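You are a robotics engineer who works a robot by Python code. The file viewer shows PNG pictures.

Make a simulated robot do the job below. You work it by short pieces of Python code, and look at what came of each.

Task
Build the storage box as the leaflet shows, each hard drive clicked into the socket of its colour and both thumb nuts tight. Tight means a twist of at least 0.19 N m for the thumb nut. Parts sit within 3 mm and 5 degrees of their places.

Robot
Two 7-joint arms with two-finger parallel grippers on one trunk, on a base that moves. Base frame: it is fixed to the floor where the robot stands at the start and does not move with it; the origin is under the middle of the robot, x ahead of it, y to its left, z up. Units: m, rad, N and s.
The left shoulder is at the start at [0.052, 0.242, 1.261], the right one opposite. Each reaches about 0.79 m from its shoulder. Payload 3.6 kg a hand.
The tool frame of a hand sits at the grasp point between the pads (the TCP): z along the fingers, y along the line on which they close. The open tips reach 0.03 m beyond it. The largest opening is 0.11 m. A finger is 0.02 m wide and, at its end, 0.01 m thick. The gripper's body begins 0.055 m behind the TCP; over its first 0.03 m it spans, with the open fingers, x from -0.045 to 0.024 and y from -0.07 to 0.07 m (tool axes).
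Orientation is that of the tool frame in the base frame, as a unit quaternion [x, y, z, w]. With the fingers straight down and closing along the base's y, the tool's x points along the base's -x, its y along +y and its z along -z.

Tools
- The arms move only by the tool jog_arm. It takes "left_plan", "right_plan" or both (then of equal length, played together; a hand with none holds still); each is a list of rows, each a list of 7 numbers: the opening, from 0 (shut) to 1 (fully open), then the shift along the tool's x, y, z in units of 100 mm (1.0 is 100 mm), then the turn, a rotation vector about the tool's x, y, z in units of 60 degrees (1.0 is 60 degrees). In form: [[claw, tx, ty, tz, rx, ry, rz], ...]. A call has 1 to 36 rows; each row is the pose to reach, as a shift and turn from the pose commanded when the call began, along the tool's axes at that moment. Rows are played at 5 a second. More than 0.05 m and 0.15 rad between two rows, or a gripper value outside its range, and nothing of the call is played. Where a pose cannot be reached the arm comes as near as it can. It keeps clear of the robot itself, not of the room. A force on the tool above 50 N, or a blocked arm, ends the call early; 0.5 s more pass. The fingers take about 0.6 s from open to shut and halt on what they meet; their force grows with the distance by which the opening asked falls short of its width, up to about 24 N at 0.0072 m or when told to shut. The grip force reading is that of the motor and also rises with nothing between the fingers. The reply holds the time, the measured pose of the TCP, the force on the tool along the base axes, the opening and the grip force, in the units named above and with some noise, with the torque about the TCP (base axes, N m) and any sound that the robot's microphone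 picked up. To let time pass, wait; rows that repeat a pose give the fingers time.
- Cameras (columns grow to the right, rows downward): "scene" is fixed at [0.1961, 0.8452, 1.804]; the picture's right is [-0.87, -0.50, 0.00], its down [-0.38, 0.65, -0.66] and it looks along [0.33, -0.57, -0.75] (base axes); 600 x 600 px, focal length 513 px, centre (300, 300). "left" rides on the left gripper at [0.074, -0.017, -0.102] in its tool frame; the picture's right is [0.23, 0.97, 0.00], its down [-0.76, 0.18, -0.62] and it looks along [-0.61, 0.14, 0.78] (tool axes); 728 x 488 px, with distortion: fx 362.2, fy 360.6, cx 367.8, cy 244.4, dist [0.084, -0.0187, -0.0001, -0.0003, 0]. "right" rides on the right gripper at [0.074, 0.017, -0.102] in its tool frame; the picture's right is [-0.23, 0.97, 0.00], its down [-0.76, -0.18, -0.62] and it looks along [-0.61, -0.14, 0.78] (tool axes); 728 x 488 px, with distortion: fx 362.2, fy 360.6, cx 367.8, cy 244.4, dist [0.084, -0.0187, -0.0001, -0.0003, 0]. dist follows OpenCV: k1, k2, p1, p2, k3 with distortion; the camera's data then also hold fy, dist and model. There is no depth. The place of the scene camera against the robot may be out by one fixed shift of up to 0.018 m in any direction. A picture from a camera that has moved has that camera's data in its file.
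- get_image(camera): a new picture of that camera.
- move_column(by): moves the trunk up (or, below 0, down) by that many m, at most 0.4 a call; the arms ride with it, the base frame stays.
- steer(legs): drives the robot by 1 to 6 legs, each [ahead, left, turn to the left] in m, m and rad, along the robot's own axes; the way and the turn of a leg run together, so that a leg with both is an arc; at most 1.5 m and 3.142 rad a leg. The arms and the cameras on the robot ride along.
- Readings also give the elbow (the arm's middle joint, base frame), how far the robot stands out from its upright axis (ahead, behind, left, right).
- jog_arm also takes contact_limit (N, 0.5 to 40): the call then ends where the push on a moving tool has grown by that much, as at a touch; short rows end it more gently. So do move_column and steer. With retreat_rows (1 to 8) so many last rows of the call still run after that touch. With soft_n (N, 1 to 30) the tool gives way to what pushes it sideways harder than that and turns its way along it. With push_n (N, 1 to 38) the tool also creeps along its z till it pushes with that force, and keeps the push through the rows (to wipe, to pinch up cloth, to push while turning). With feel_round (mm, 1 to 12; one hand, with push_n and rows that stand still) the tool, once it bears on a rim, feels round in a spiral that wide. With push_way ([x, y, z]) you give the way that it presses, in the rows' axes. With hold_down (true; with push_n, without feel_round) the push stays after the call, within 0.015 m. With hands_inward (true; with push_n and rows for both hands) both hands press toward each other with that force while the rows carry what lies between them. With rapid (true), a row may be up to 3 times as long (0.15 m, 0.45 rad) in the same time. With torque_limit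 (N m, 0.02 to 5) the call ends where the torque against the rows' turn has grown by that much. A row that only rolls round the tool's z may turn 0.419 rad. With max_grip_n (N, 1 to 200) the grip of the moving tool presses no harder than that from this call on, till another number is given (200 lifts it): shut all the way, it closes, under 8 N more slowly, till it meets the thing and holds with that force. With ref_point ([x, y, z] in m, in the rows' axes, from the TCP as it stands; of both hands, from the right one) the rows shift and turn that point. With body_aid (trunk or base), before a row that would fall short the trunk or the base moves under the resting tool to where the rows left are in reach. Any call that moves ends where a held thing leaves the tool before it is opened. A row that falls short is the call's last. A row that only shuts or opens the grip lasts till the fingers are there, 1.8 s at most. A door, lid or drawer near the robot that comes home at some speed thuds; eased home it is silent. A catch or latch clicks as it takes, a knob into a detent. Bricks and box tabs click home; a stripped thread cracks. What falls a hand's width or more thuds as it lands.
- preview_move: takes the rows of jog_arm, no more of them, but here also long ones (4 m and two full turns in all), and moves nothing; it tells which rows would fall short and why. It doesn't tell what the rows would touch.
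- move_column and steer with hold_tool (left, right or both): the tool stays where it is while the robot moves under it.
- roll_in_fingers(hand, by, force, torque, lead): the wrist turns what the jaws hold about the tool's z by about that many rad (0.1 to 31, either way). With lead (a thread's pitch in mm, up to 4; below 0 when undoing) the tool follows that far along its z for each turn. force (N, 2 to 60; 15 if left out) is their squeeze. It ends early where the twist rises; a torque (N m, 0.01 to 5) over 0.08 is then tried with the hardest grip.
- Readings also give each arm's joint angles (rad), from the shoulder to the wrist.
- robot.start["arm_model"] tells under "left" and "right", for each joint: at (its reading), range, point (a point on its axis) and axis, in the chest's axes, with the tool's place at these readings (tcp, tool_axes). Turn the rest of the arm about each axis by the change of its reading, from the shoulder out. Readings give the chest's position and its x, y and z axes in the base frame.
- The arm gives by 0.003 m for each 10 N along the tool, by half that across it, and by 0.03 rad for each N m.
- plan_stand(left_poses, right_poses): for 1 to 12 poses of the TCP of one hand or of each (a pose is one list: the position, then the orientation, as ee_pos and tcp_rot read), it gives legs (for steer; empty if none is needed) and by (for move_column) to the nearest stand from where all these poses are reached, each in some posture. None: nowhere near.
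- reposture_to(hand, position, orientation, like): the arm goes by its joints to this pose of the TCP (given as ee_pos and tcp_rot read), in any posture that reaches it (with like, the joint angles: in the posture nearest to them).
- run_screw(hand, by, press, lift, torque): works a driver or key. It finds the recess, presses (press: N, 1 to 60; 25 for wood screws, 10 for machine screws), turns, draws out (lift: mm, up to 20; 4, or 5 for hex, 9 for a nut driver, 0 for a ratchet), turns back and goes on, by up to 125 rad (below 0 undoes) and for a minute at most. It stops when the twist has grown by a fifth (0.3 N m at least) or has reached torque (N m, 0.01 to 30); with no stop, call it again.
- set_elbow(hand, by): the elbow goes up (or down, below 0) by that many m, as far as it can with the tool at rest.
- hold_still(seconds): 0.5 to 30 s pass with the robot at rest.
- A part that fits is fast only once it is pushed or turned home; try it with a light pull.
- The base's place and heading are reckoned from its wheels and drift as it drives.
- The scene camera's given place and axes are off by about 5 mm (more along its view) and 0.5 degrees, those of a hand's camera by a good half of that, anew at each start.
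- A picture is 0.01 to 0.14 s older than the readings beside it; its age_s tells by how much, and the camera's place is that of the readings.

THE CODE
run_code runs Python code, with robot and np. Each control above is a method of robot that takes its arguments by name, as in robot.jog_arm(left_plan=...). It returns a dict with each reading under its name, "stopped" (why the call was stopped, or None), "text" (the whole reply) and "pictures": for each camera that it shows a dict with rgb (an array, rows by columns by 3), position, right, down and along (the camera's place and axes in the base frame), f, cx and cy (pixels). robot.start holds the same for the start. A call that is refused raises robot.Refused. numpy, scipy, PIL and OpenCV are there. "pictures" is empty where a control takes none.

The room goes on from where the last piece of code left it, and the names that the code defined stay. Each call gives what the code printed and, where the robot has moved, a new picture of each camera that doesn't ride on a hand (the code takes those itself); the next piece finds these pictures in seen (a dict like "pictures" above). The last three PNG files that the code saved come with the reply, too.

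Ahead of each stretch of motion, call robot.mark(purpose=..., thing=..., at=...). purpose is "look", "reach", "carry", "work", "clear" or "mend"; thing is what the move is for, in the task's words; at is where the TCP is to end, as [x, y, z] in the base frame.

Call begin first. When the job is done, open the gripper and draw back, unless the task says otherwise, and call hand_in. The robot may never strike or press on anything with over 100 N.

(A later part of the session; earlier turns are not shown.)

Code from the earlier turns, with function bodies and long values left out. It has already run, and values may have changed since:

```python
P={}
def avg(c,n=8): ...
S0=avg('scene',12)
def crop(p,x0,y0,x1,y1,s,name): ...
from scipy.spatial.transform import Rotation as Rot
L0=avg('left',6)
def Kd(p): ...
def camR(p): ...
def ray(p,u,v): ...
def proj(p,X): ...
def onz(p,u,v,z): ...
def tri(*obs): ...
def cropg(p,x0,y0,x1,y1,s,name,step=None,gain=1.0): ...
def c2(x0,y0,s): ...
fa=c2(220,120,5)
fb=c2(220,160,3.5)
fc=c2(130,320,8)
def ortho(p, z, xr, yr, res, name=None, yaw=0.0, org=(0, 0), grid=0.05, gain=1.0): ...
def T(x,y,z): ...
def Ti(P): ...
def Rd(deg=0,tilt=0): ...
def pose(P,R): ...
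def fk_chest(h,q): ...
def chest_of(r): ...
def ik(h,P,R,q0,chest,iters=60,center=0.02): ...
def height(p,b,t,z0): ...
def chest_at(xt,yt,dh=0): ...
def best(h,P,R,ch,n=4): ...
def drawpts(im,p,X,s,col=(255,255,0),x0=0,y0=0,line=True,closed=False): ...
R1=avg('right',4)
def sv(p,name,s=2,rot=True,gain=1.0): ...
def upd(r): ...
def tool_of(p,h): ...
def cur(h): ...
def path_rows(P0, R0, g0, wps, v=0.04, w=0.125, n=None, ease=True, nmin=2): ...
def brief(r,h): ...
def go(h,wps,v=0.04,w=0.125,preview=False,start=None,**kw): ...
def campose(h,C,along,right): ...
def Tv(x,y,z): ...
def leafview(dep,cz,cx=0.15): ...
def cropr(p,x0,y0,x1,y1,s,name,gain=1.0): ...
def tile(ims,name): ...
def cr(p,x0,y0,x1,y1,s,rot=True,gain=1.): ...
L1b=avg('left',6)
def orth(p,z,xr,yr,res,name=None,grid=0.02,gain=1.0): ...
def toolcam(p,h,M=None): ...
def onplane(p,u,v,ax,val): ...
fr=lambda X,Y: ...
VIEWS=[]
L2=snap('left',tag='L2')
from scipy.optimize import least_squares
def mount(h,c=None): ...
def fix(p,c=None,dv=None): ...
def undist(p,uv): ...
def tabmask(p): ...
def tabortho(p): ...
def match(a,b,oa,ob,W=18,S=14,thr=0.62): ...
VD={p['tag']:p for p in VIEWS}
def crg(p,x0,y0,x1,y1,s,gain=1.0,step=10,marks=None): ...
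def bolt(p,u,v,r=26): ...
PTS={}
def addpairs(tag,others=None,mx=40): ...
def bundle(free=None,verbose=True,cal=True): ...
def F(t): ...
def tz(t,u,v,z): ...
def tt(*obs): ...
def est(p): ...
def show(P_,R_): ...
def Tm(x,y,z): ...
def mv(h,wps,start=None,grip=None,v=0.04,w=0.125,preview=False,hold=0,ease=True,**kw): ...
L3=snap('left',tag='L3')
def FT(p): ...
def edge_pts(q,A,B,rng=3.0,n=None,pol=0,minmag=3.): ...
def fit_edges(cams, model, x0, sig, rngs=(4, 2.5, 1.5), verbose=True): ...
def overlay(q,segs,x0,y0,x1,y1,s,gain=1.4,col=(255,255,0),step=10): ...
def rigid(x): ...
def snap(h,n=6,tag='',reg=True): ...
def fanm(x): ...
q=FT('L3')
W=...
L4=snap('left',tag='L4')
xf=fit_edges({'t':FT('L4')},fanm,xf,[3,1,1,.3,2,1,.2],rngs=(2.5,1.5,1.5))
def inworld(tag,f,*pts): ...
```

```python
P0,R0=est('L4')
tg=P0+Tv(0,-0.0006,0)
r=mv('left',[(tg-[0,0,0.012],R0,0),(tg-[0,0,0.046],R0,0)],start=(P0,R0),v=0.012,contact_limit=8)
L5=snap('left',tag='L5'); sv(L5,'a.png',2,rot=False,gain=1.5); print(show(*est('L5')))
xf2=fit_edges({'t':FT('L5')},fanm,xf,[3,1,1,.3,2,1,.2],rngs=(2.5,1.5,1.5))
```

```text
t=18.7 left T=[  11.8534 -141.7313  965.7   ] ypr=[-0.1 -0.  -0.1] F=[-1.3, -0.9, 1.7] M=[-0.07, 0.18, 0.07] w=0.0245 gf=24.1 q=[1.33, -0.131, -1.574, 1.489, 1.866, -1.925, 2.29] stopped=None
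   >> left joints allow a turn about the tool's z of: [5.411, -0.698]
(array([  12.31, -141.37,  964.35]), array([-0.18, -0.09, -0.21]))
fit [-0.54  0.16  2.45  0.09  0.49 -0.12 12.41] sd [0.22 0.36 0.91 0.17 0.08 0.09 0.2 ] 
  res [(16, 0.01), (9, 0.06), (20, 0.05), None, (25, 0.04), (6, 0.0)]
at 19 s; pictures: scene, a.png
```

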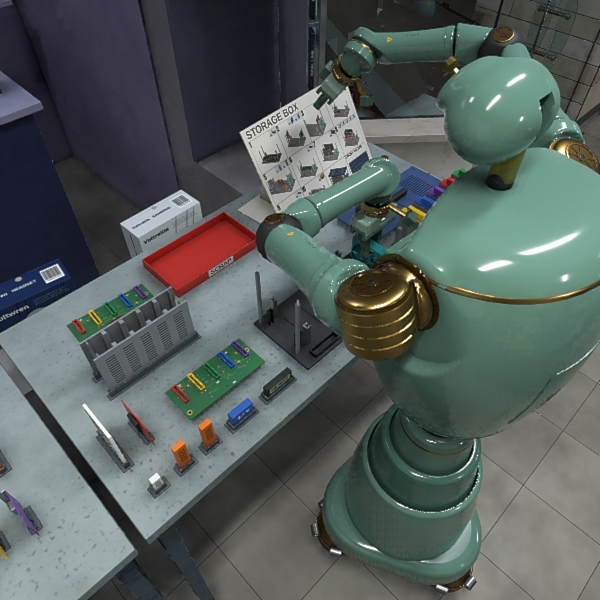

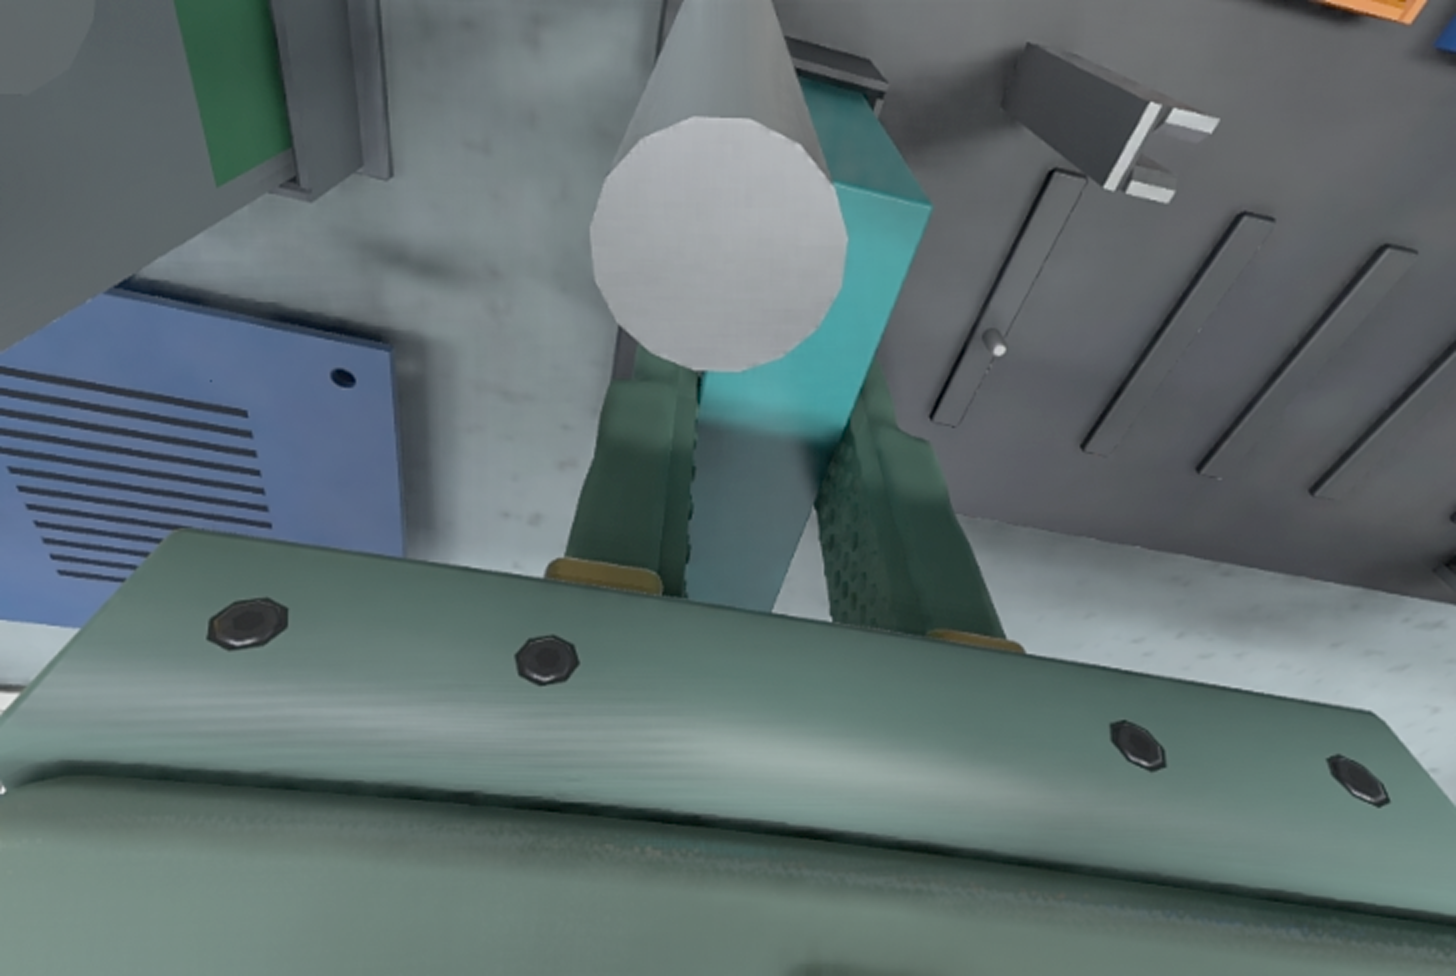

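```python
print(addpairs('L5'))
tile([crg(L5,485,10,620,110,7,1.6),crg(L5,450,140,570,240,7,1.6)],'a.png')
tile([crg(L4,440,120,540,200,8,1.6),crg(R1,225,90,330,195,8,1.6)],'b.png')
tile([crg(L3,40,0,250,205,5,1.6),crg(L2,0,180,170,300,5,1.6)],'c.png')
```

```text
{'L3': 3, 'L4': 4}
at 19 s; pictures: a.png, b.png, c.png
```

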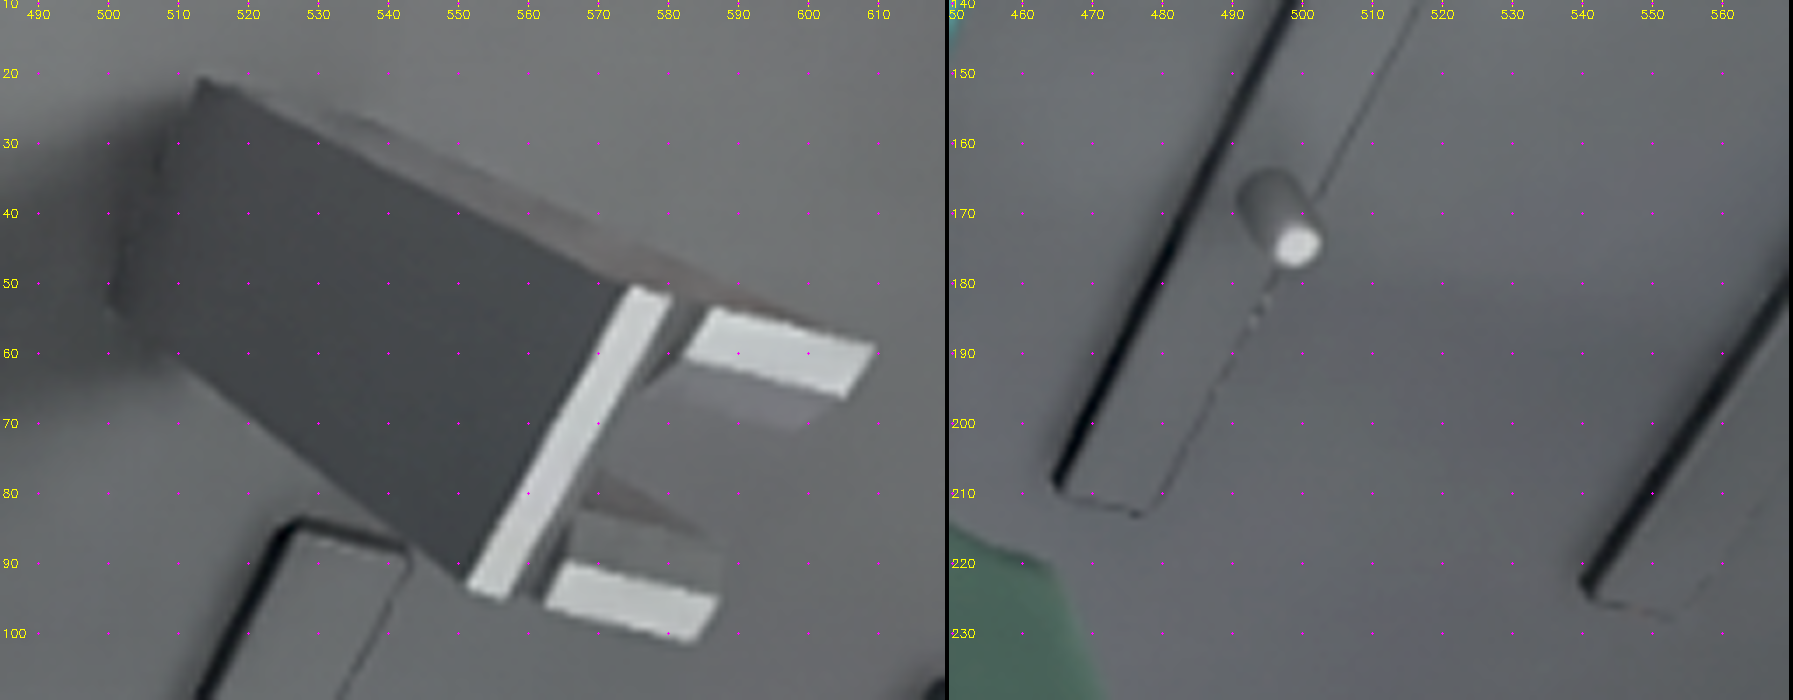

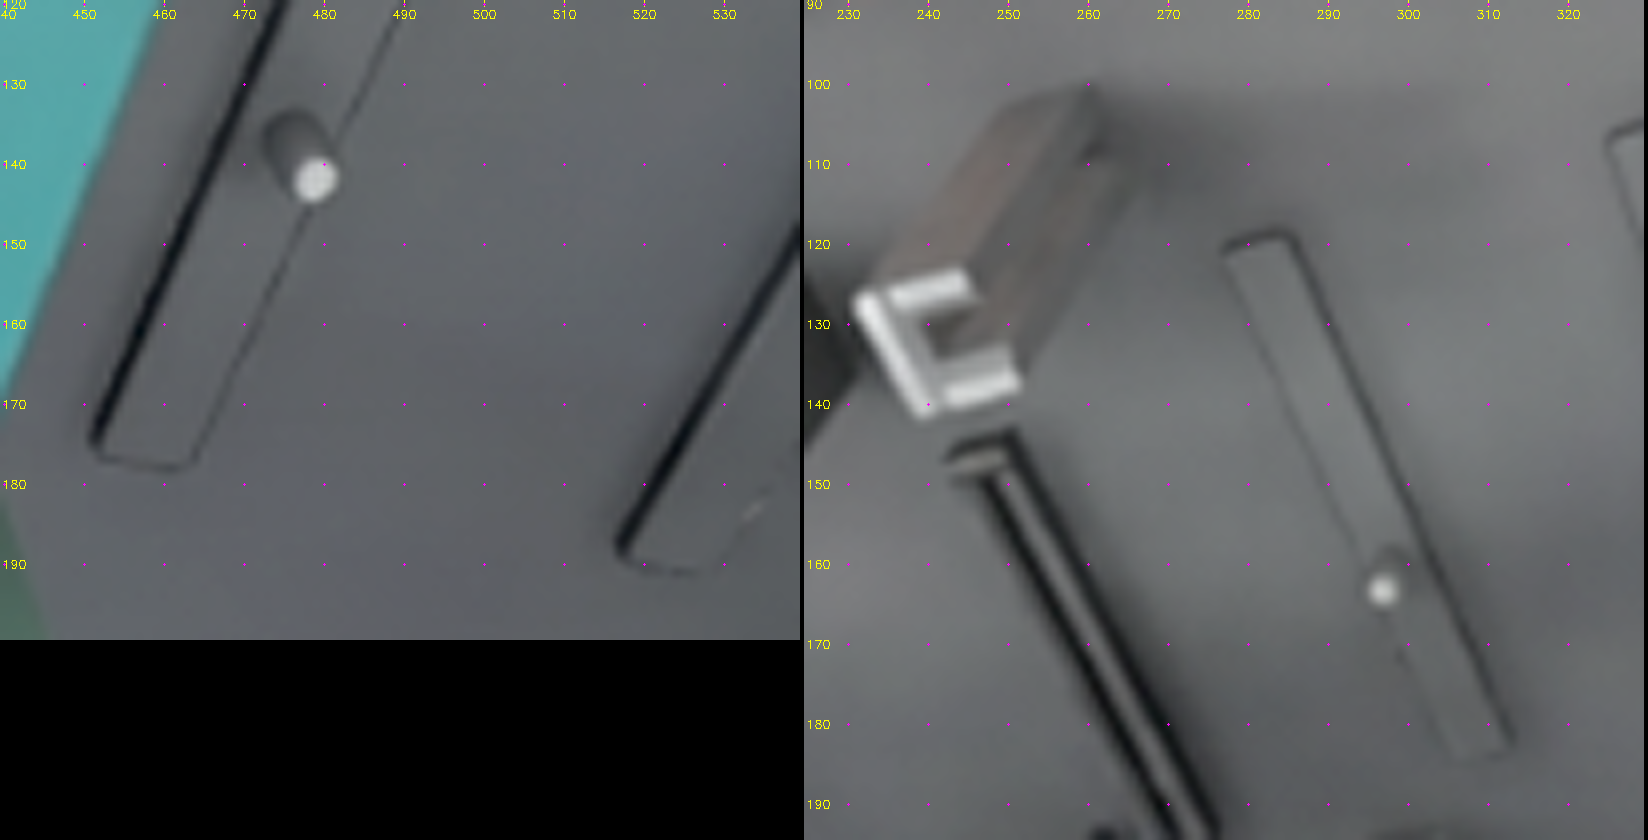

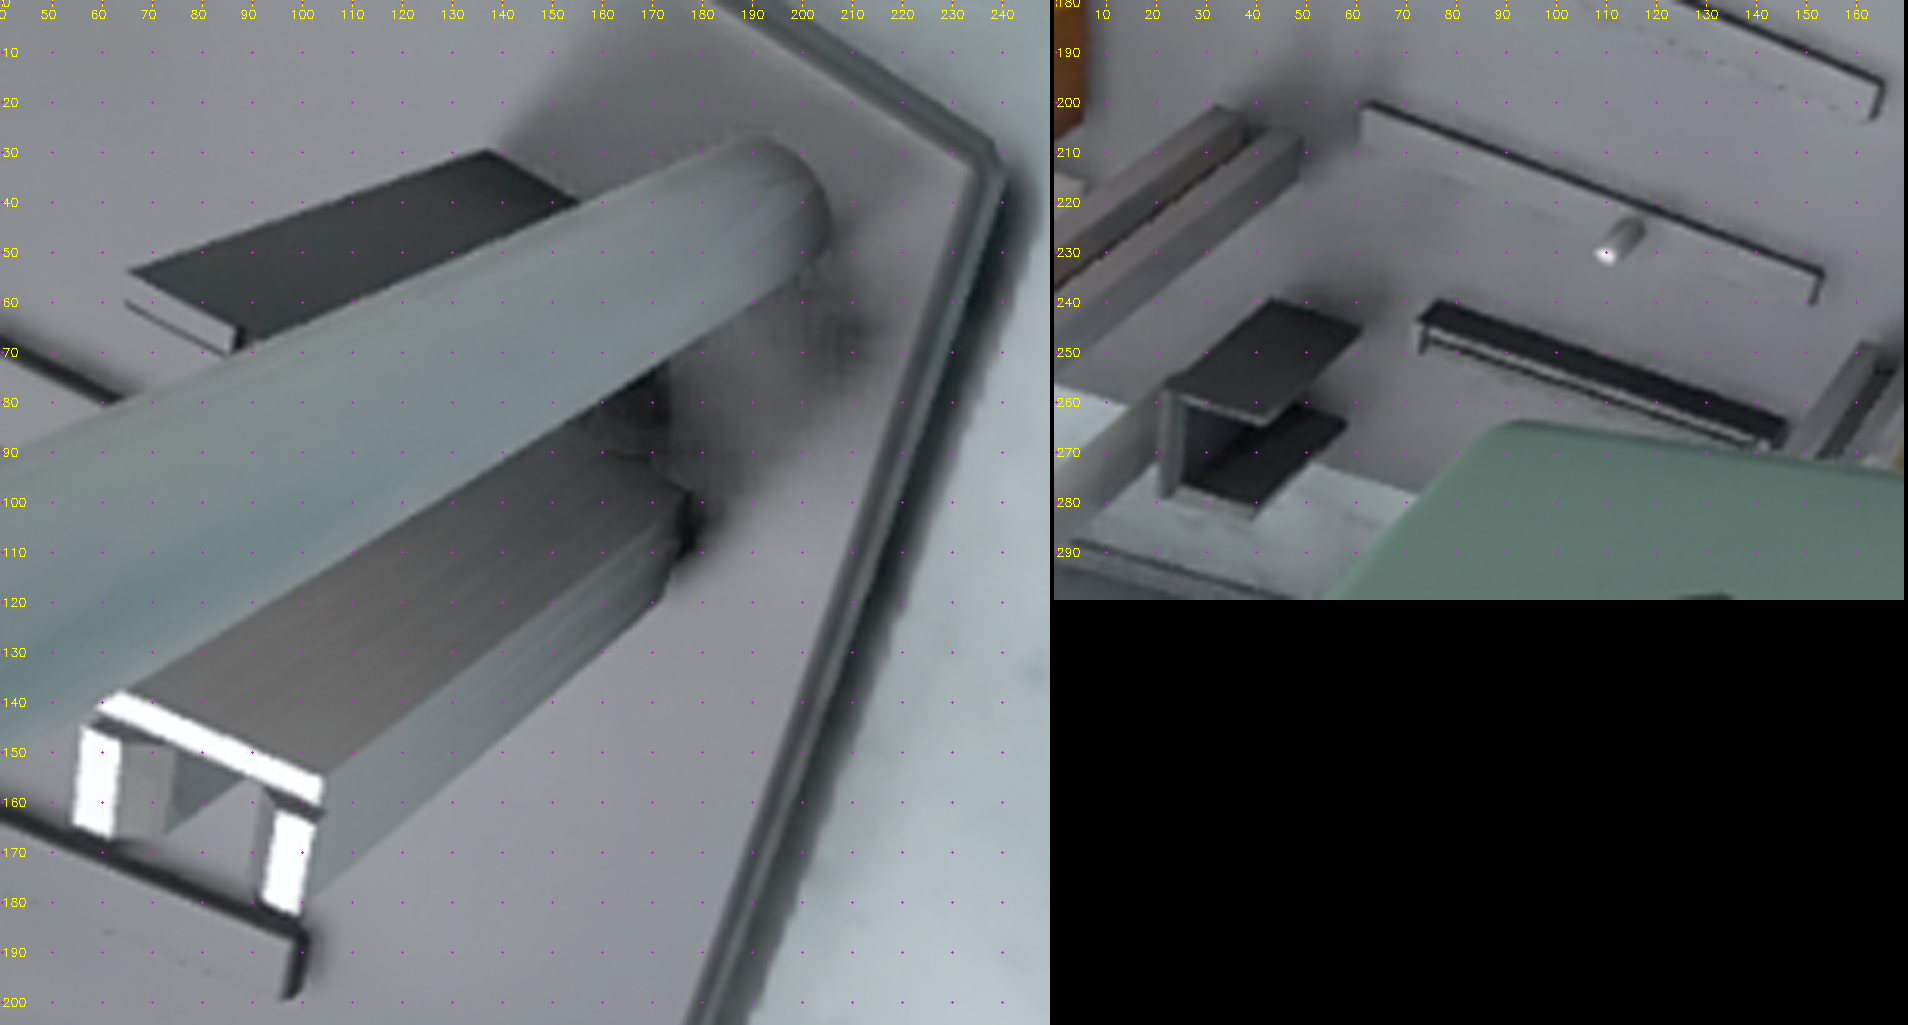

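```python
PTS['pinR']={'R1':(296.8,163.2),'L2':(109.8,230.4),'L4':(479.0,141.9),'L5':(499.4,174.7)}
PTS['wFR1']={'R1':(230.3,126.0),'L4':(525.6,28.0),'L5':(574.8,50.1)}
PTS['wFR2']={'R1':(238.7,142.0),'L4':(510.0,63.6),'L5':(551.0,93.4)}
PTS['wFR3']={'R1':(244.4,122.8),'L4':(553.0,35.1),'L5':(609.9,58.8)}
PTS['wFR4']={'R1':(251.8,138.4),'L4':(535.8,70.0),'L5':(583.8,101.6)}
PTS['wFRb']={'R1':(249.5,102.7),'L4':(486.6,8.0),'L5':(513.3,20.4)}
PTS['postFR']={'L4':(363.6,34.4),'L5':(359.3,121.5),'R1':(86.0,213.5)}
PTS['wBL1']={'L2':(203.0,71.3),'L3':(63.5,137.3),'L1b':(74.0,25.2)}
PTS['wBL2']={'L2':(220.3,81.0),'L3':(104.3,154.8),'L1b':(79.5,43.0)}
PTS['fBb']={'L2':(225.3,10.8),'L3':(137,29.2),'L1b':(134.2,11.0)}
PTS['fBt']={'L2':(201.0,20.7),'L3':(64.8,53.7),'L1b':(107.0,17.2)}
bundle(verbose=2)
def pts():
    for k in PTS: print(k,*tt(*[(t,*uv) for t,uv in PTS[k].items()]))
pts(); print(inworld('L5',rigid(xf2),(46,12.5,92),(-46,-12.5,92),(0,0,0)))
```

```text
left [-3.51 -4.73  1.96 -0.49 -0.   -0.13] sd [0.35 0.17 0.64 0.04 0.06 0.05]
right [ 0.81 -1.23 -0.76 -0.17 -0.18  0.05] sd [0.38 0.16 0.65 0.05 0.08 0.06]
zt 0.8604 sd 0.0008 g [  9.7   29.99   0.82  22.84 -64.01  45.92  25.21]
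  L1 [ 0.09 -0.18 -0.25 -0.07  0.05 -0.05] sd [0.42 0.44 0.43 0.05 0.06 0.04]
  L1b [ 0.08  0.76  0.17  0.02 -0.05 -0.01] sd [0.42 0.43 0.42 0.05 0.06 0.04]
  R1 [-0.55  0.28 -1.42  0.02 -0.01  0.  ] sd [0.37 0.43 0.39 0.06 0.06 0.06]
  L2 [ 0.01 -0.19 -0.59  0.09 -0.02 -0.  ] sd [0.4  0.36 0.34 0.06 0.07 0.04]
  L3 [ 0.99 -0.81  0.33 -0.06 -0.02  0.1 ] sd [0.39 0.36 0.35 0.06 0.07 0.05]
  L4 [-0.85  0.18  0.16  0.03 -0.06 -0.01] sd [0.38 0.43 0.39 0.05 0.05 0.04]
  L5 [ 0.23 -0.04  1.6   0.01  0.03  0.05] sd [0.38 0.43 0.38 0.05 0.05 0.05]
{('L1b', 'L1'): 0.29, ('R1', 'L1'): 0.37, ('L2', 'L1'): 0.37, ('R1', 'L1b'): 0.38, ('L2', 'L1b'): 0.35, ('L2', 'R1'): 0.25, ('L1', 'L3'): 0.54, ('L1b', 'L3'): 0.45, ('R1', 'L3'): 0.51, ('L2', 'L3'): 0.48, ('L1', 'L4'): 0.26, ('L1b', 'L4'): 0.29, ('R1', 'L4'): 0.24, ('L2', 'L4'): 0.34, ('L3', 'L4'): 0.26, ('L3', 'L5'): 0.63, ('L4', 'L5'): 0.45, 'pinL': 0.27, 'pinR': 0.4, 'postBL': 0.12, 'fan1': 0.12, 'fan2': 0.2, 'fan3': 0.19, 'wFR1': 0.99, 'wFR2': 0.32, 'wFR3': 0.28, 'wFR4': 0.23, 'wFRb': 0.3, 'postFR': 0.18, 'wBL1': 1.75, 'wBL2': 0.46, 'fBb': 0.35, 'fBt': 0.92, 'dv': 0.77, 'grip': 0.42, 'g': 0.44, 'mnt': 0.66}
pinL [-17.5 111.5 885.3] [0.1, 0.1]
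pinR [ 17.9 -69.9 885.2] [0.1, 0.3, 0.2, 0.2]
postBL [  72.4  162.3 1038. ] [0.0, 0.0]
fan1 [135.6 207.8 950.6] [0.1, 0.1]
fan2 [164.2 121.  951.3] [0.1, 0.1]
fan3 [187.6 128.7 951.6] [0.1, 0.1]
wFR1 [-48.  -92.7 935.1] [0.5, 0.2, 0.3]
wFR2 [-34.7 -92.8 935.6] [0.1, 0.1, 0.1]
wFR3 [-47.8 -80.4 934.9] [0.1, 0.1, 0.1]
wFR4 [-34.6 -80.7 935.6] [0.1, 0.1, 0.0]
wFRb [-47.6 -92.5 872.3] [0.1, 0.1, 0.1]
postFR [ -47.9 -160.7 1037.3] [0.0, 0.0, 0.0]
wBL1 [ 60.6 132.4 931.9] [1.6, 1.0, 0.7]
wBL2 [ 72.4 134.1 934.6] [0.2, 0.1, 0.1]
fBb [ 51.9 153.5 871.7] [0.2, 0.1, 0.1]
fBt [ 51.4 153.3 918.8] [0.5, 0.2, 0.3]
[[ -33.62 -129.17  871.79]
 [  58.38 -154.18  871.22]
 [  13.09 -141.2   963.5 ]]
at 19 s; pictures: none, as the robot has not moved
```

```python
del PTS['wBL1']['L1b']; del PTS['wFR1']['R1']
for p,h,tg in ((L0,'left','L0'),(R0,'right','R0')):
    p['hand']=h;p['tag']=tg;p['open']=1.0;p['sig']=8;p['tool']=tool_of(p,h);VIEWS.append(p);VD[tg]=p
    print(tg,addpairs(tg))
tile([crg(L1b,450,15,630,180,6,1.3),crg(S0,70,385,165,480,8,1.3)],'a.png')
tile([crg(L1b,205,0,440,105,7.5,1.3)],'b.png')
```

```text
L0 {'L1': 18, 'L1b': 17, 'R1': 35, 'L2': 4}
Traceback (most recent call last):
  File "code37", line 4, in <module>
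    p['hand']=h;p['tag']=tg;p['open']=1.0;p['sig']=8;p['tool']=tool_of(p,h);VIEWS.append(p);VD[tg]=p
    ~^^^^^^^^
TypeError: Single rotation is not subscriptable.
at 19 s; pictures: none, as the robot has not moved
```

```python
p=dict(P['right']); p['hand']='right';p['tag']='R0';p['open']=1.0;p['sig']=8;p['tool']=tool_of(p,'right');VIEWS.append(p);VD['R0']=p
print(addpairs('R0'))
tile([crg(L1b,450,15,630,180,6,1.3),crg(S0,70,385,165,480,8,1.3)],'a.png')
tile([crg(L1b,205,0,440,105,7.5,1.3)],'b.png')
```

```text
{'R1': 8}
at 19 s; pictures: a.png, b.png
```

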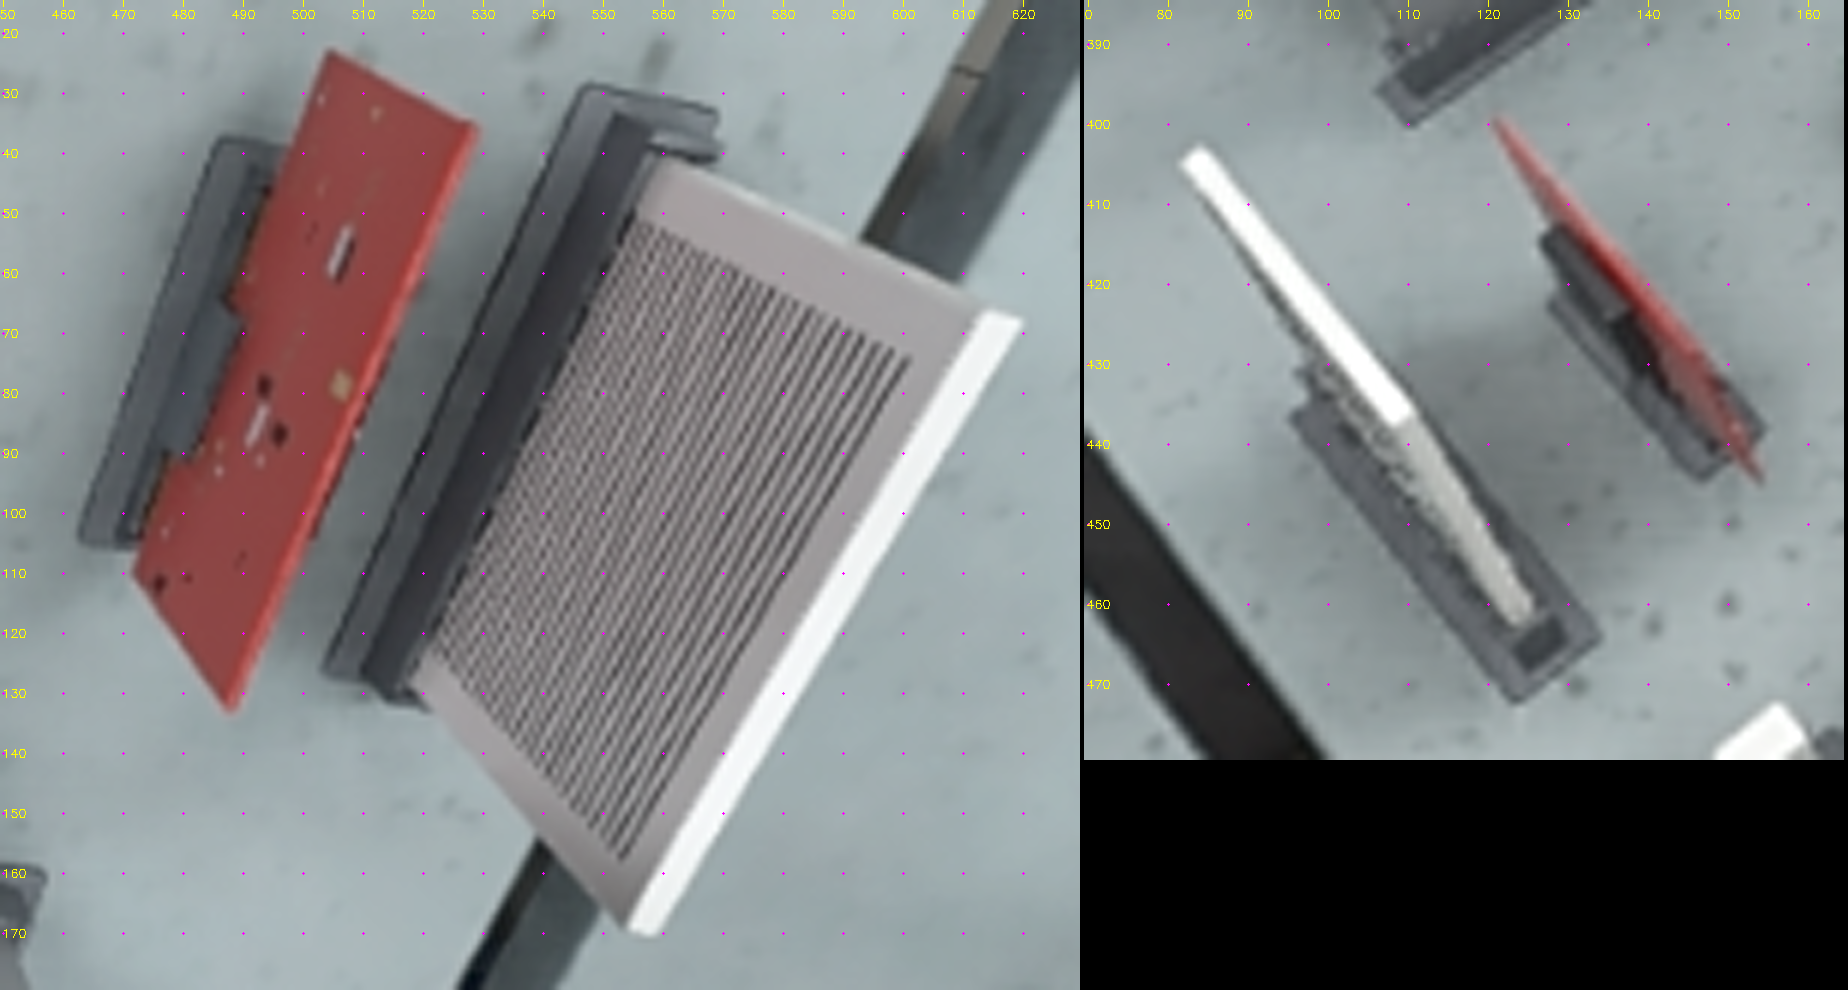

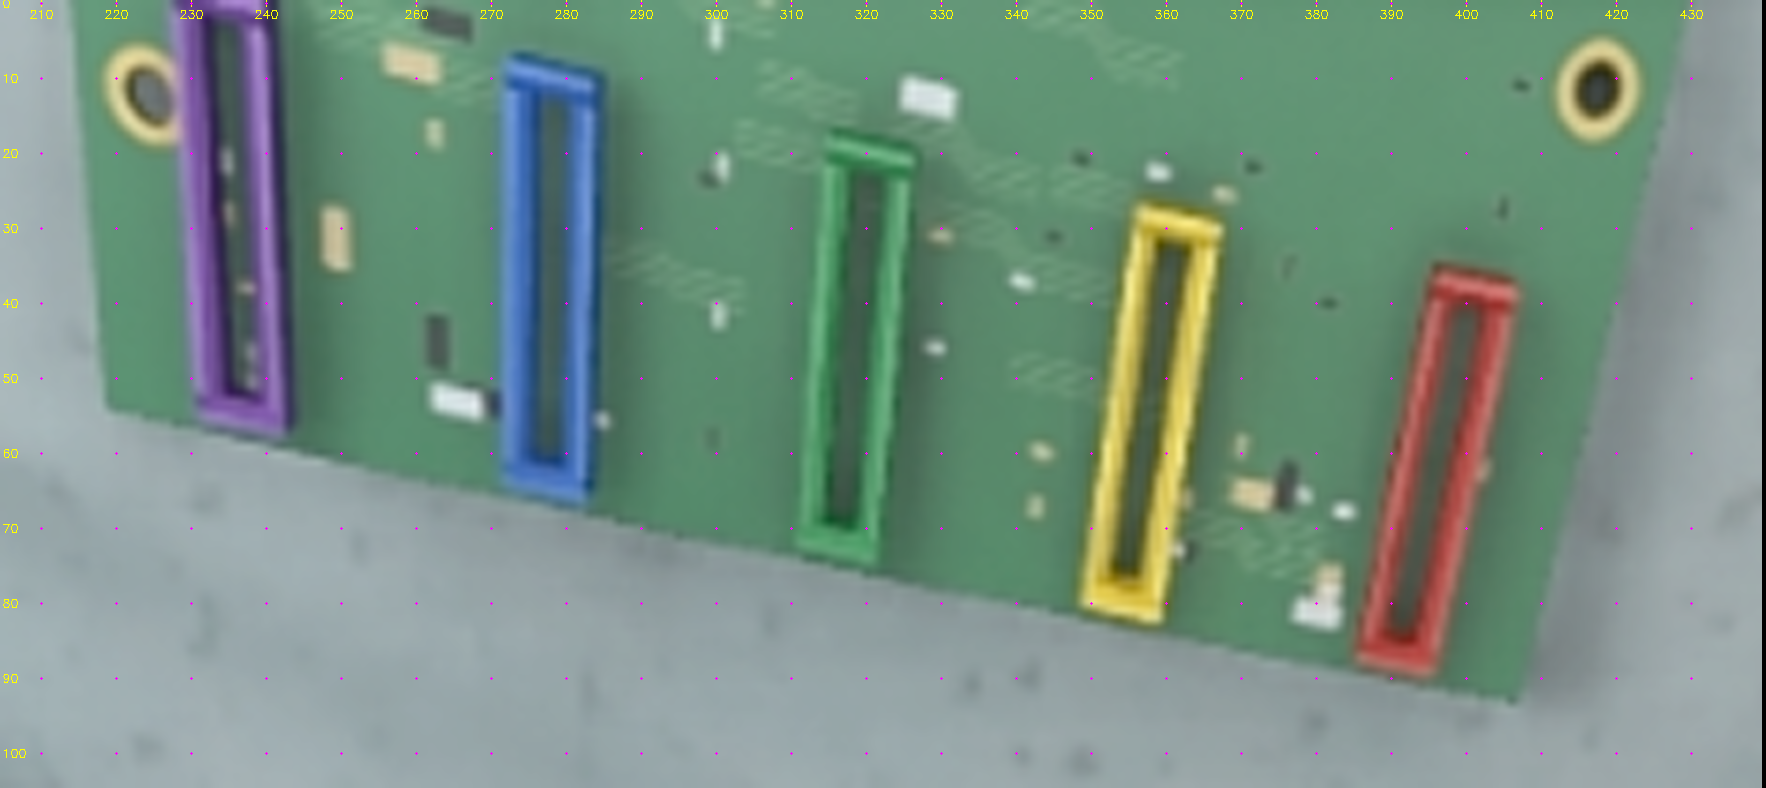

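```python
PTS['holeL']={'L1b':(417.4,11.6),'L0':fa(853,733)}
PTS['holeR']={'L1b':(224.2,12.0),'L0':fa(257,598),'R1':(617.5,85.3)}
PTS['cardFB']={'L1b':(504,22.2),'L0':fa(1093,803)}
PTS['cardFT']={'L1b':(528.7,35.2),'L0':fa(1135,962)}
PTS['pinL']['R0']=fb(1132,321); PTS['pinR']['R0']=fb(617,385)
bundle(); pts()
def P3(k): return tri(*[(F(t),*uv) for t,uv in PTS[k].items()])[0]
obj=[P3('holeL'),P3('holeR'),P3('postBL'),P3('fan1'),P3('fan2'),P3('cardFB'),onz(F('L1b'),*(503,127.3),0.863),onz(F('L1b'),407,93.3,P3('holeL')[2])]
img=[fc(479,740),fc(935,239),(1287/5-.5,240+164/5-.5),(1125/5-.5,240+279/5-.5),(1232/5-.5,240+152/5-.5),(154.2,445),None,fc(279,583)]
ok=[i for i in range(len(img)) if img[i] is not None]
def Sfix(x):
    q=dict(S0); Rc=Rot.from_rotvec(x[3:]).as_matrix()@camR(S0); q['position']=S0['position']+x[:3]; q['right'],q['down'],q['along']=Rc.T; return q
s=least_squares(lambda x:np.r_[(proj(Sfix(x),[obj[i] for i in ok])-[img[i] for i in ok]).ravel()/0.3,x/np.r_[[0.012]*3,[0.01]*3]],np.zeros(6),x_scale=1e-3)
SC=Sfix(s.x); SX=s.x; print(s.x,s.fun.round(1))
def ts_(a,b): X,e=tri((F(a[0]),*a[1:]),(SC,*b)); return (Ti(X)*1000).round(1),e
print('filter top FL',ts_(('L1b',619.8,67.7),(108.8,437.8)),'FR',ts_(('L1b',613.6,65.6),(110.8,435.6)))
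print('filter top BL',ts_(('L1b',558.5,170.6),(81.6,404.8)),'BR',ts_(('L1b',553.8,169.4),(84.2,402.5)))
print('card top B',ts_(('L1b',487.8,133.3),(121,399.3)))
```

```text
left [-3.5  -4.72  1.97 -0.48 -0.01 -0.12] sd [0.34 0.17 0.64 0.04 0.06 0.05]
right [ 0.81 -1.24 -0.76 -0.17 -0.19  0.05] sd [0.37 0.16 0.65 0.05 0.08 0.06]
zt 0.8604 sd 0.0008 g [  9.7   29.99   0.82  22.85 -64.02  45.91  25.2 ]
  L2 [-0.01 -0.14 -0.58  0.07 -0.02 -0.  ] sd [0.4  0.36 0.34 0.06 0.07 0.04]
  L3 [ 1.02 -0.87  0.35 -0.04 -0.01  0.11] sd [0.39 0.36 0.35 0.06 0.07 0.05]
  L4 [-0.82  0.2   0.09  0.04 -0.06 -0.01] sd [0.38 0.43 0.4  0.05 0.05 0.04]
  L5 [ 0.26 -0.01  1.58  0.01  0.03  0.05] sd [0.38 0.43 0.38 0.05 0.05 0.05]
  L0 [-2.6  -0.59  0.03  0.1  -0.11  0.16] sd [1.01 0.82 0.98 0.07 0.15 0.07]
  R0 [ 0.44 -1.23 -0.08  0.36 -0.19  0.1 ] sd [1.66 1.91 1.97 0.25 0.38 0.19]
{'wBL1': 1.96, 'dv': 0.68, 'grip': 0.42}
pinL [-17.5 111.6 885.4] [0.1, 0.1, 0.0]
pinR [ 17.9 -69.8 885.3] [0.1, 0.3, 0.2, 0.2, 0.1]
postBL [  72.4  162.3 1038. ] [0.0, 0.0]
fan1 [135.6 207.8 950.7] [0.1, 0.1]
fan2 [164.2 121.  951.4] [0.1, 0.1]
fan3 [187.6 128.8 951.7] [0.1, 0.1]
wFR1 [-47.9 -93.4 936.8] [0.0, 0.0]
wFR2 [-34.7 -92.8 935.7] [0.1, 0.0, 0.1]
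wFR3 [-47.8 -80.4 935. ] [0.1, 0.1, 0.1]
wFR4 [-34.6 -80.7 935.7] [0.1, 0.1, 0.0]
wFRb [-47.6 -92.5 872.4] [0.1, 0.1, 0.1]
postFR [ -47.9 -160.7 1037.5] [0.0, 0.0, 0.0]
wBL1 [ 62.8 135.7 937.6] [0.7, 0.7]
wBL2 [ 72.4 134.1 934.6] [0.2, 0.1, 0.1]
fBb [ 51.9 153.5 871.8] [0.2, 0.2, 0.1]
fBt [ 51.4 153.3 918.9] [0.5, 0.3, 0.4]
holeL [ -1.7 421.3 879.5] [0.2, 0.2]
holeR [ 33.4 239.3 879.8] [0.1, 0.4, 0.4]
cardFB [ -7.1 509.4 873.7] [0.0, 0.0]
cardFT [ -7.  511.4 940.5] [0.2, 0.2]
[-0.0004 -0.0059 -0.0089 -0.0032  0.0051  0.002 ] [-0.   0.8  1.   0.8 -0.2 -0.3  0.3  1.8 -0.6 -1.5  0.7 -1.4 -1.3 -0.  -0.  -0.5 -0.7 -0.3  0.5  0.2]
filter top FL (array([ -2. , 572.1, 984.7]), [1.0, 1.0]) FR (array([ -2. , 567.1, 984.9]), [0.1, 0.1])
filter top BL (array([ 87.6, 572.2, 984.7]), [0.7, 0.7]) BR (array([ 86.9, 566.5, 986.3]), [0.3, 0.3])
card top B (array([ 78.4, 510.5, 940.7]), [0.8, 0.8])
at 19 s; pictures: none, as the robot has not moved
```

```python
del PTS['wBL1']
Pc,Rc_=est('L5')
robot.mark(purpose='clear',thing='fan',at=(Pc+[0,0,0.05]).tolist())
r=mv('left',[],start=(Pc,Rc_),grip=0.38)
robot.mark(purpose='reach',thing='filter',at=Tm(42.5,569.5,989).tolist())
r=mv('left',[(Tm(12.5,-141,1020),Rd(0),0.38),(Tm(14,-60,1095),Rd(0),0.38),(Tm(20,170,1115),Rd(0),0.35),(Tm(38,480,1095),Rd(0),0.3),(Tm(42.5,569.5,1060),Rd(0),0.3)],start=(Pc,Rc_),v=0.046)
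L6=snap('left',tag='L6'); sv(L6,'a.png',2.5,rot=False,gain=1.2)
print(addpairs('L6')); bundle(); print(show(*est('L6')))
```

```text
t=19.2 left T=[  13.6515 -139.9156  963.2   ] ypr=[-0.  0.  0.] F=[-0.1, 0.1, -0.2] M=[-0.03, 0.02, -0.02] w=0.0416 gf=0.0 q=[1.33, -0.133, -1.576, 1.485, 1.864, -1.925, 2.29] stopped=None
   >> left joints allow a turn about the tool's z of: [5.411, -0.698]
t=24.0 left T=[  44.7299  569.1811 1060.1   ] ypr=[-0.2 -0.1  0.2] F=[0.6, -0.2, -0.2] M=[0.02, -0.02, 0.03] w=0.0337 gf=0.0 q=[1.257, 1.628, -1.232, 1.599, 2.157, -1.82, 0.593] stopped=None
   >> left joints allow a turn about the tool's z of: [3.491, -2.269]
{'L1': 35, 'L1b': 36, 'L0': 3}
left [-3.4  -4.67  1.83 -0.48 -0.01 -0.08] sd [0.34 0.16 0.62 0.04 0.06 0.05]
right [ 0.89 -1.24 -0.89 -0.17 -0.19  0.06] sd [0.37 0.16 0.64 0.05 0.08 0.06]
zt 0.8604 sd 0.0007 g [  9.71  29.99   0.87  22.94 -64.16  45.9   25.19]
  L3 [ 1.22 -0.87  0.3  -0.06 -0.03  0.11] sd [0.37 0.35 0.33 0.06 0.07 0.05]
  L4 [-0.83  0.19  0.08  0.04 -0.06 -0.  ] sd [0.37 0.43 0.39 0.05 0.05 0.04]
  L5 [ 0.26 -0.03  1.54  0.02  0.03  0.05] sd [0.38 0.42 0.37 0.05 0.05 0.05]
  L0 [-2.6  -0.44  0.17  0.12 -0.12  0.19] sd [0.98 0.79 0.96 0.07 0.15 0.07]
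  R0 [ 0.4  -1.12 -0.08  0.35 -0.18  0.09] sd [1.66 1.9  1.96 0.25 0.38 0.19]
  L6 [-0.98 -0.2   0.04 -0.01  0.05 -0.1 ] sd [0.44 0.49 0.43 0.06 0.07 0.05]
{'dv': 0.72, 'grip': 0.4}
(array([  44.84,  568.49, 1061.89]), array([-0.3 , -0.22,  0.34]))
at 24 s; pictures: scene, a.png
```

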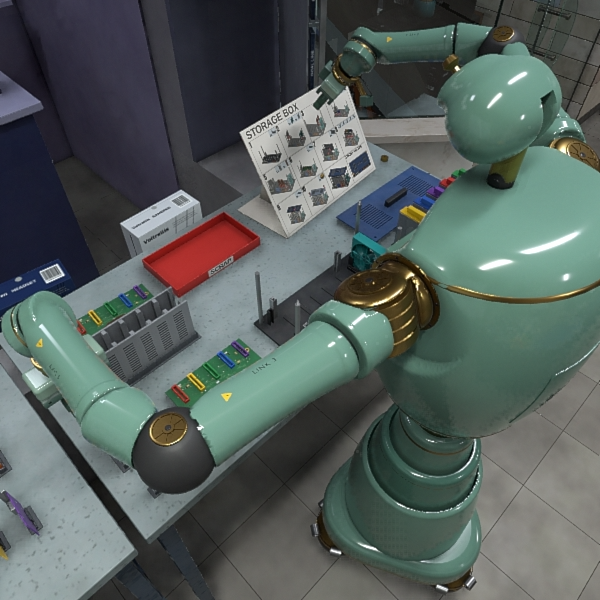

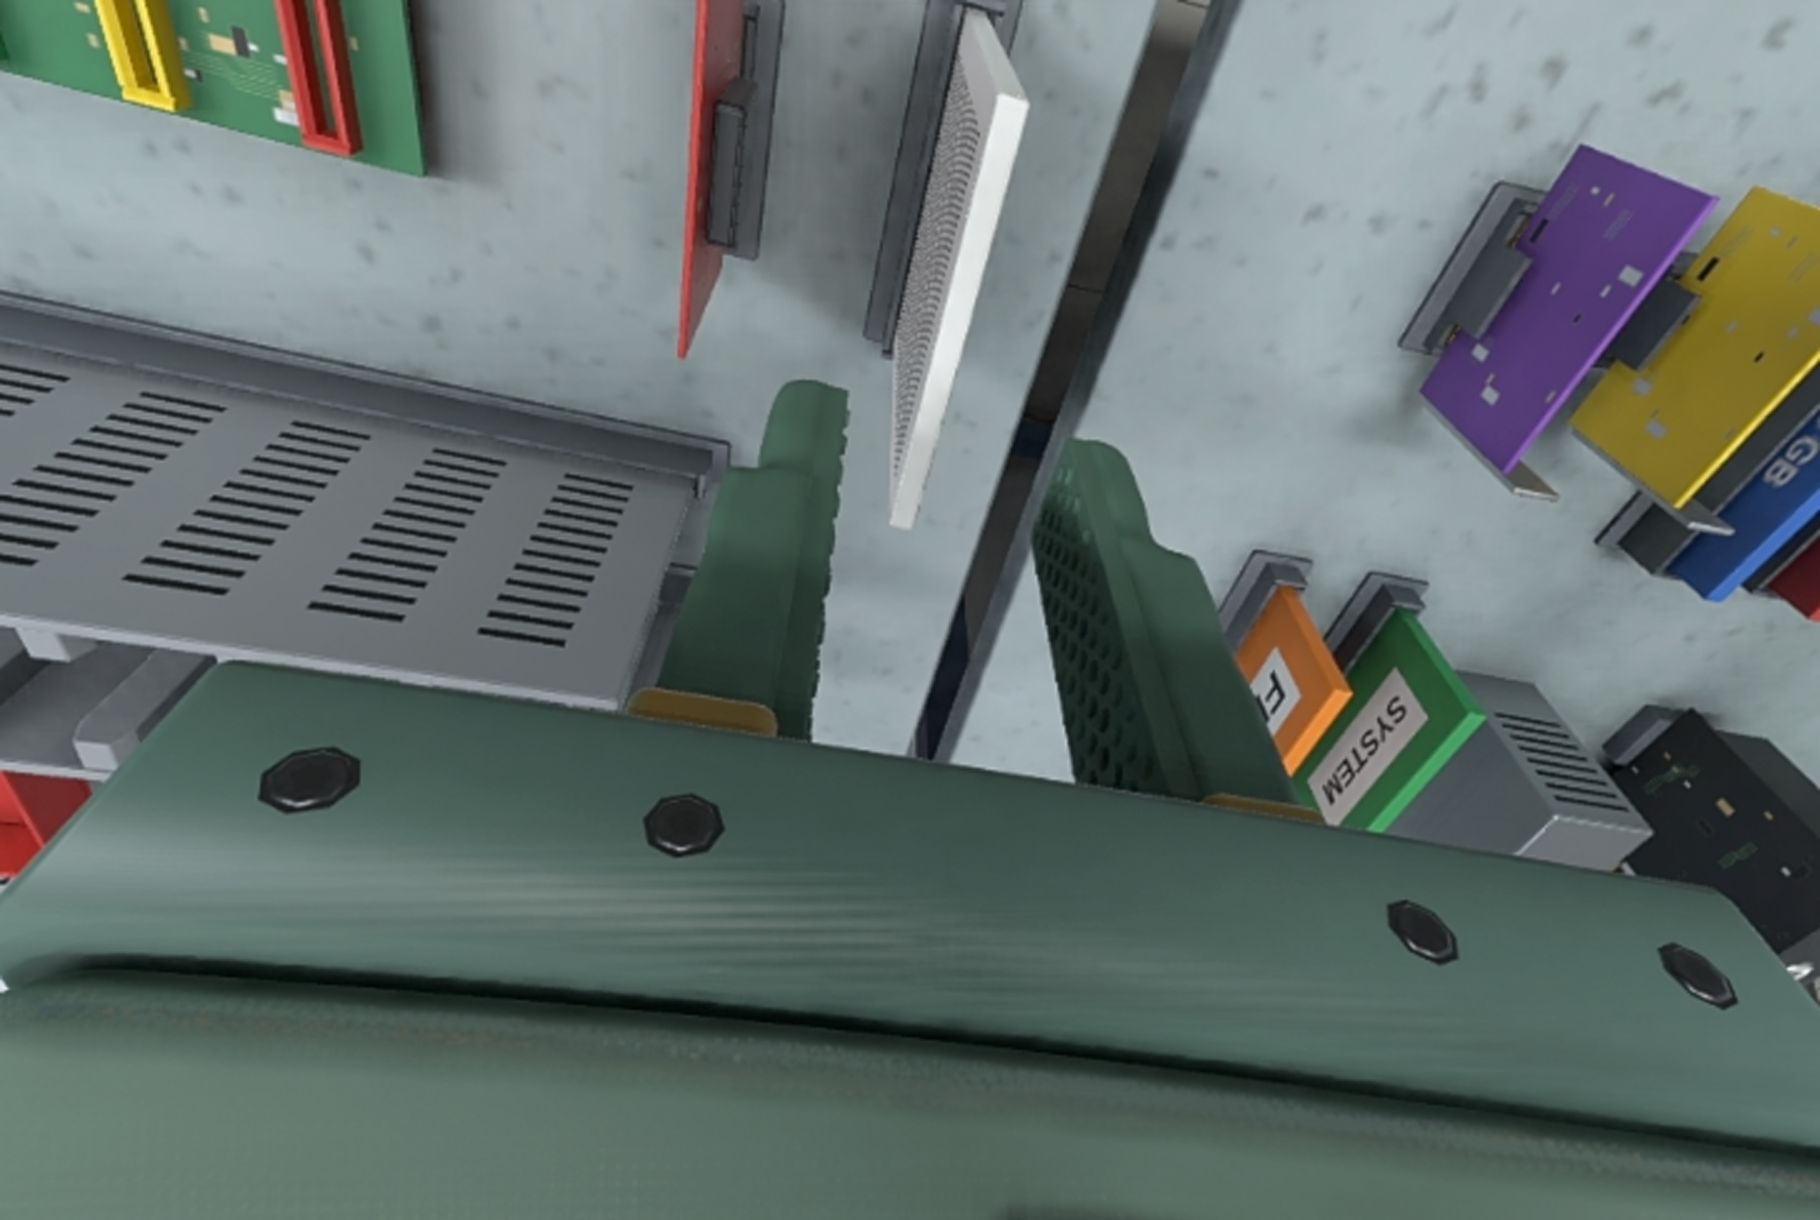

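```python
def wr(x): # table-frame rigid (mm, deg) -> base metres
    Rm=Rot.from_rotvec(np.radians(x[3:6])).as_matrix(); t=np.array(x[:3]); return lambda *p:T(*((Rm@np.array(p,float)+t)/1000))
def film(x):
    f=wr(x); a,b=x[6],x[7]
    top=[(f(-a+2,b,0),f(a-2,b,0)),(f(-a+2,-b,0),f(a-2,-b,0)),(f(-a,-b+.7,0),f(-a,b-.7,0)),(f(a,-b+.7,0),f(a,b-.7,0))]
    return {'L6':top+[(f(-a,b,-3),f(-a,b,-100)),(f(a,-b,-3),f(a,-b,-70))],'L1b':top+[(f(a,-b,-3),f(a,-b,-100))]}
cams={k:F(k) for k in('L6','L1b')}
xw=fit_edges(cams,film,[42.5,569.5,985,0,0,0,45,2.5],[3,3,3,1,.3,1,2,1])
tile([overlay(cams['L6'],film(xw)['L6'],340,0,430,220,5,1),overlay(cams['L1b'],film(xw)['L1b'],500,20,630,180,6,1),crg(L6,260,0,330,150,7,1.5)],'a.png')
```

```text
fit [ 43.95 570.82 984.41   0.1   -0.06  -0.44  44.59   2.74] sd [0.11 0.08 0.24 0.23 0.22 0.13 0.09 0.06] 
  res [(25, 0.07), (25, 0.1), (3, -0.17), (3, -0.08), (11, 0.09), (10, -0.01), (25, 0.1), (25, -0.2), (3, 0.45), (3, 0.03), (14, -0.1)]
at 24 s; pictures: a.png
```

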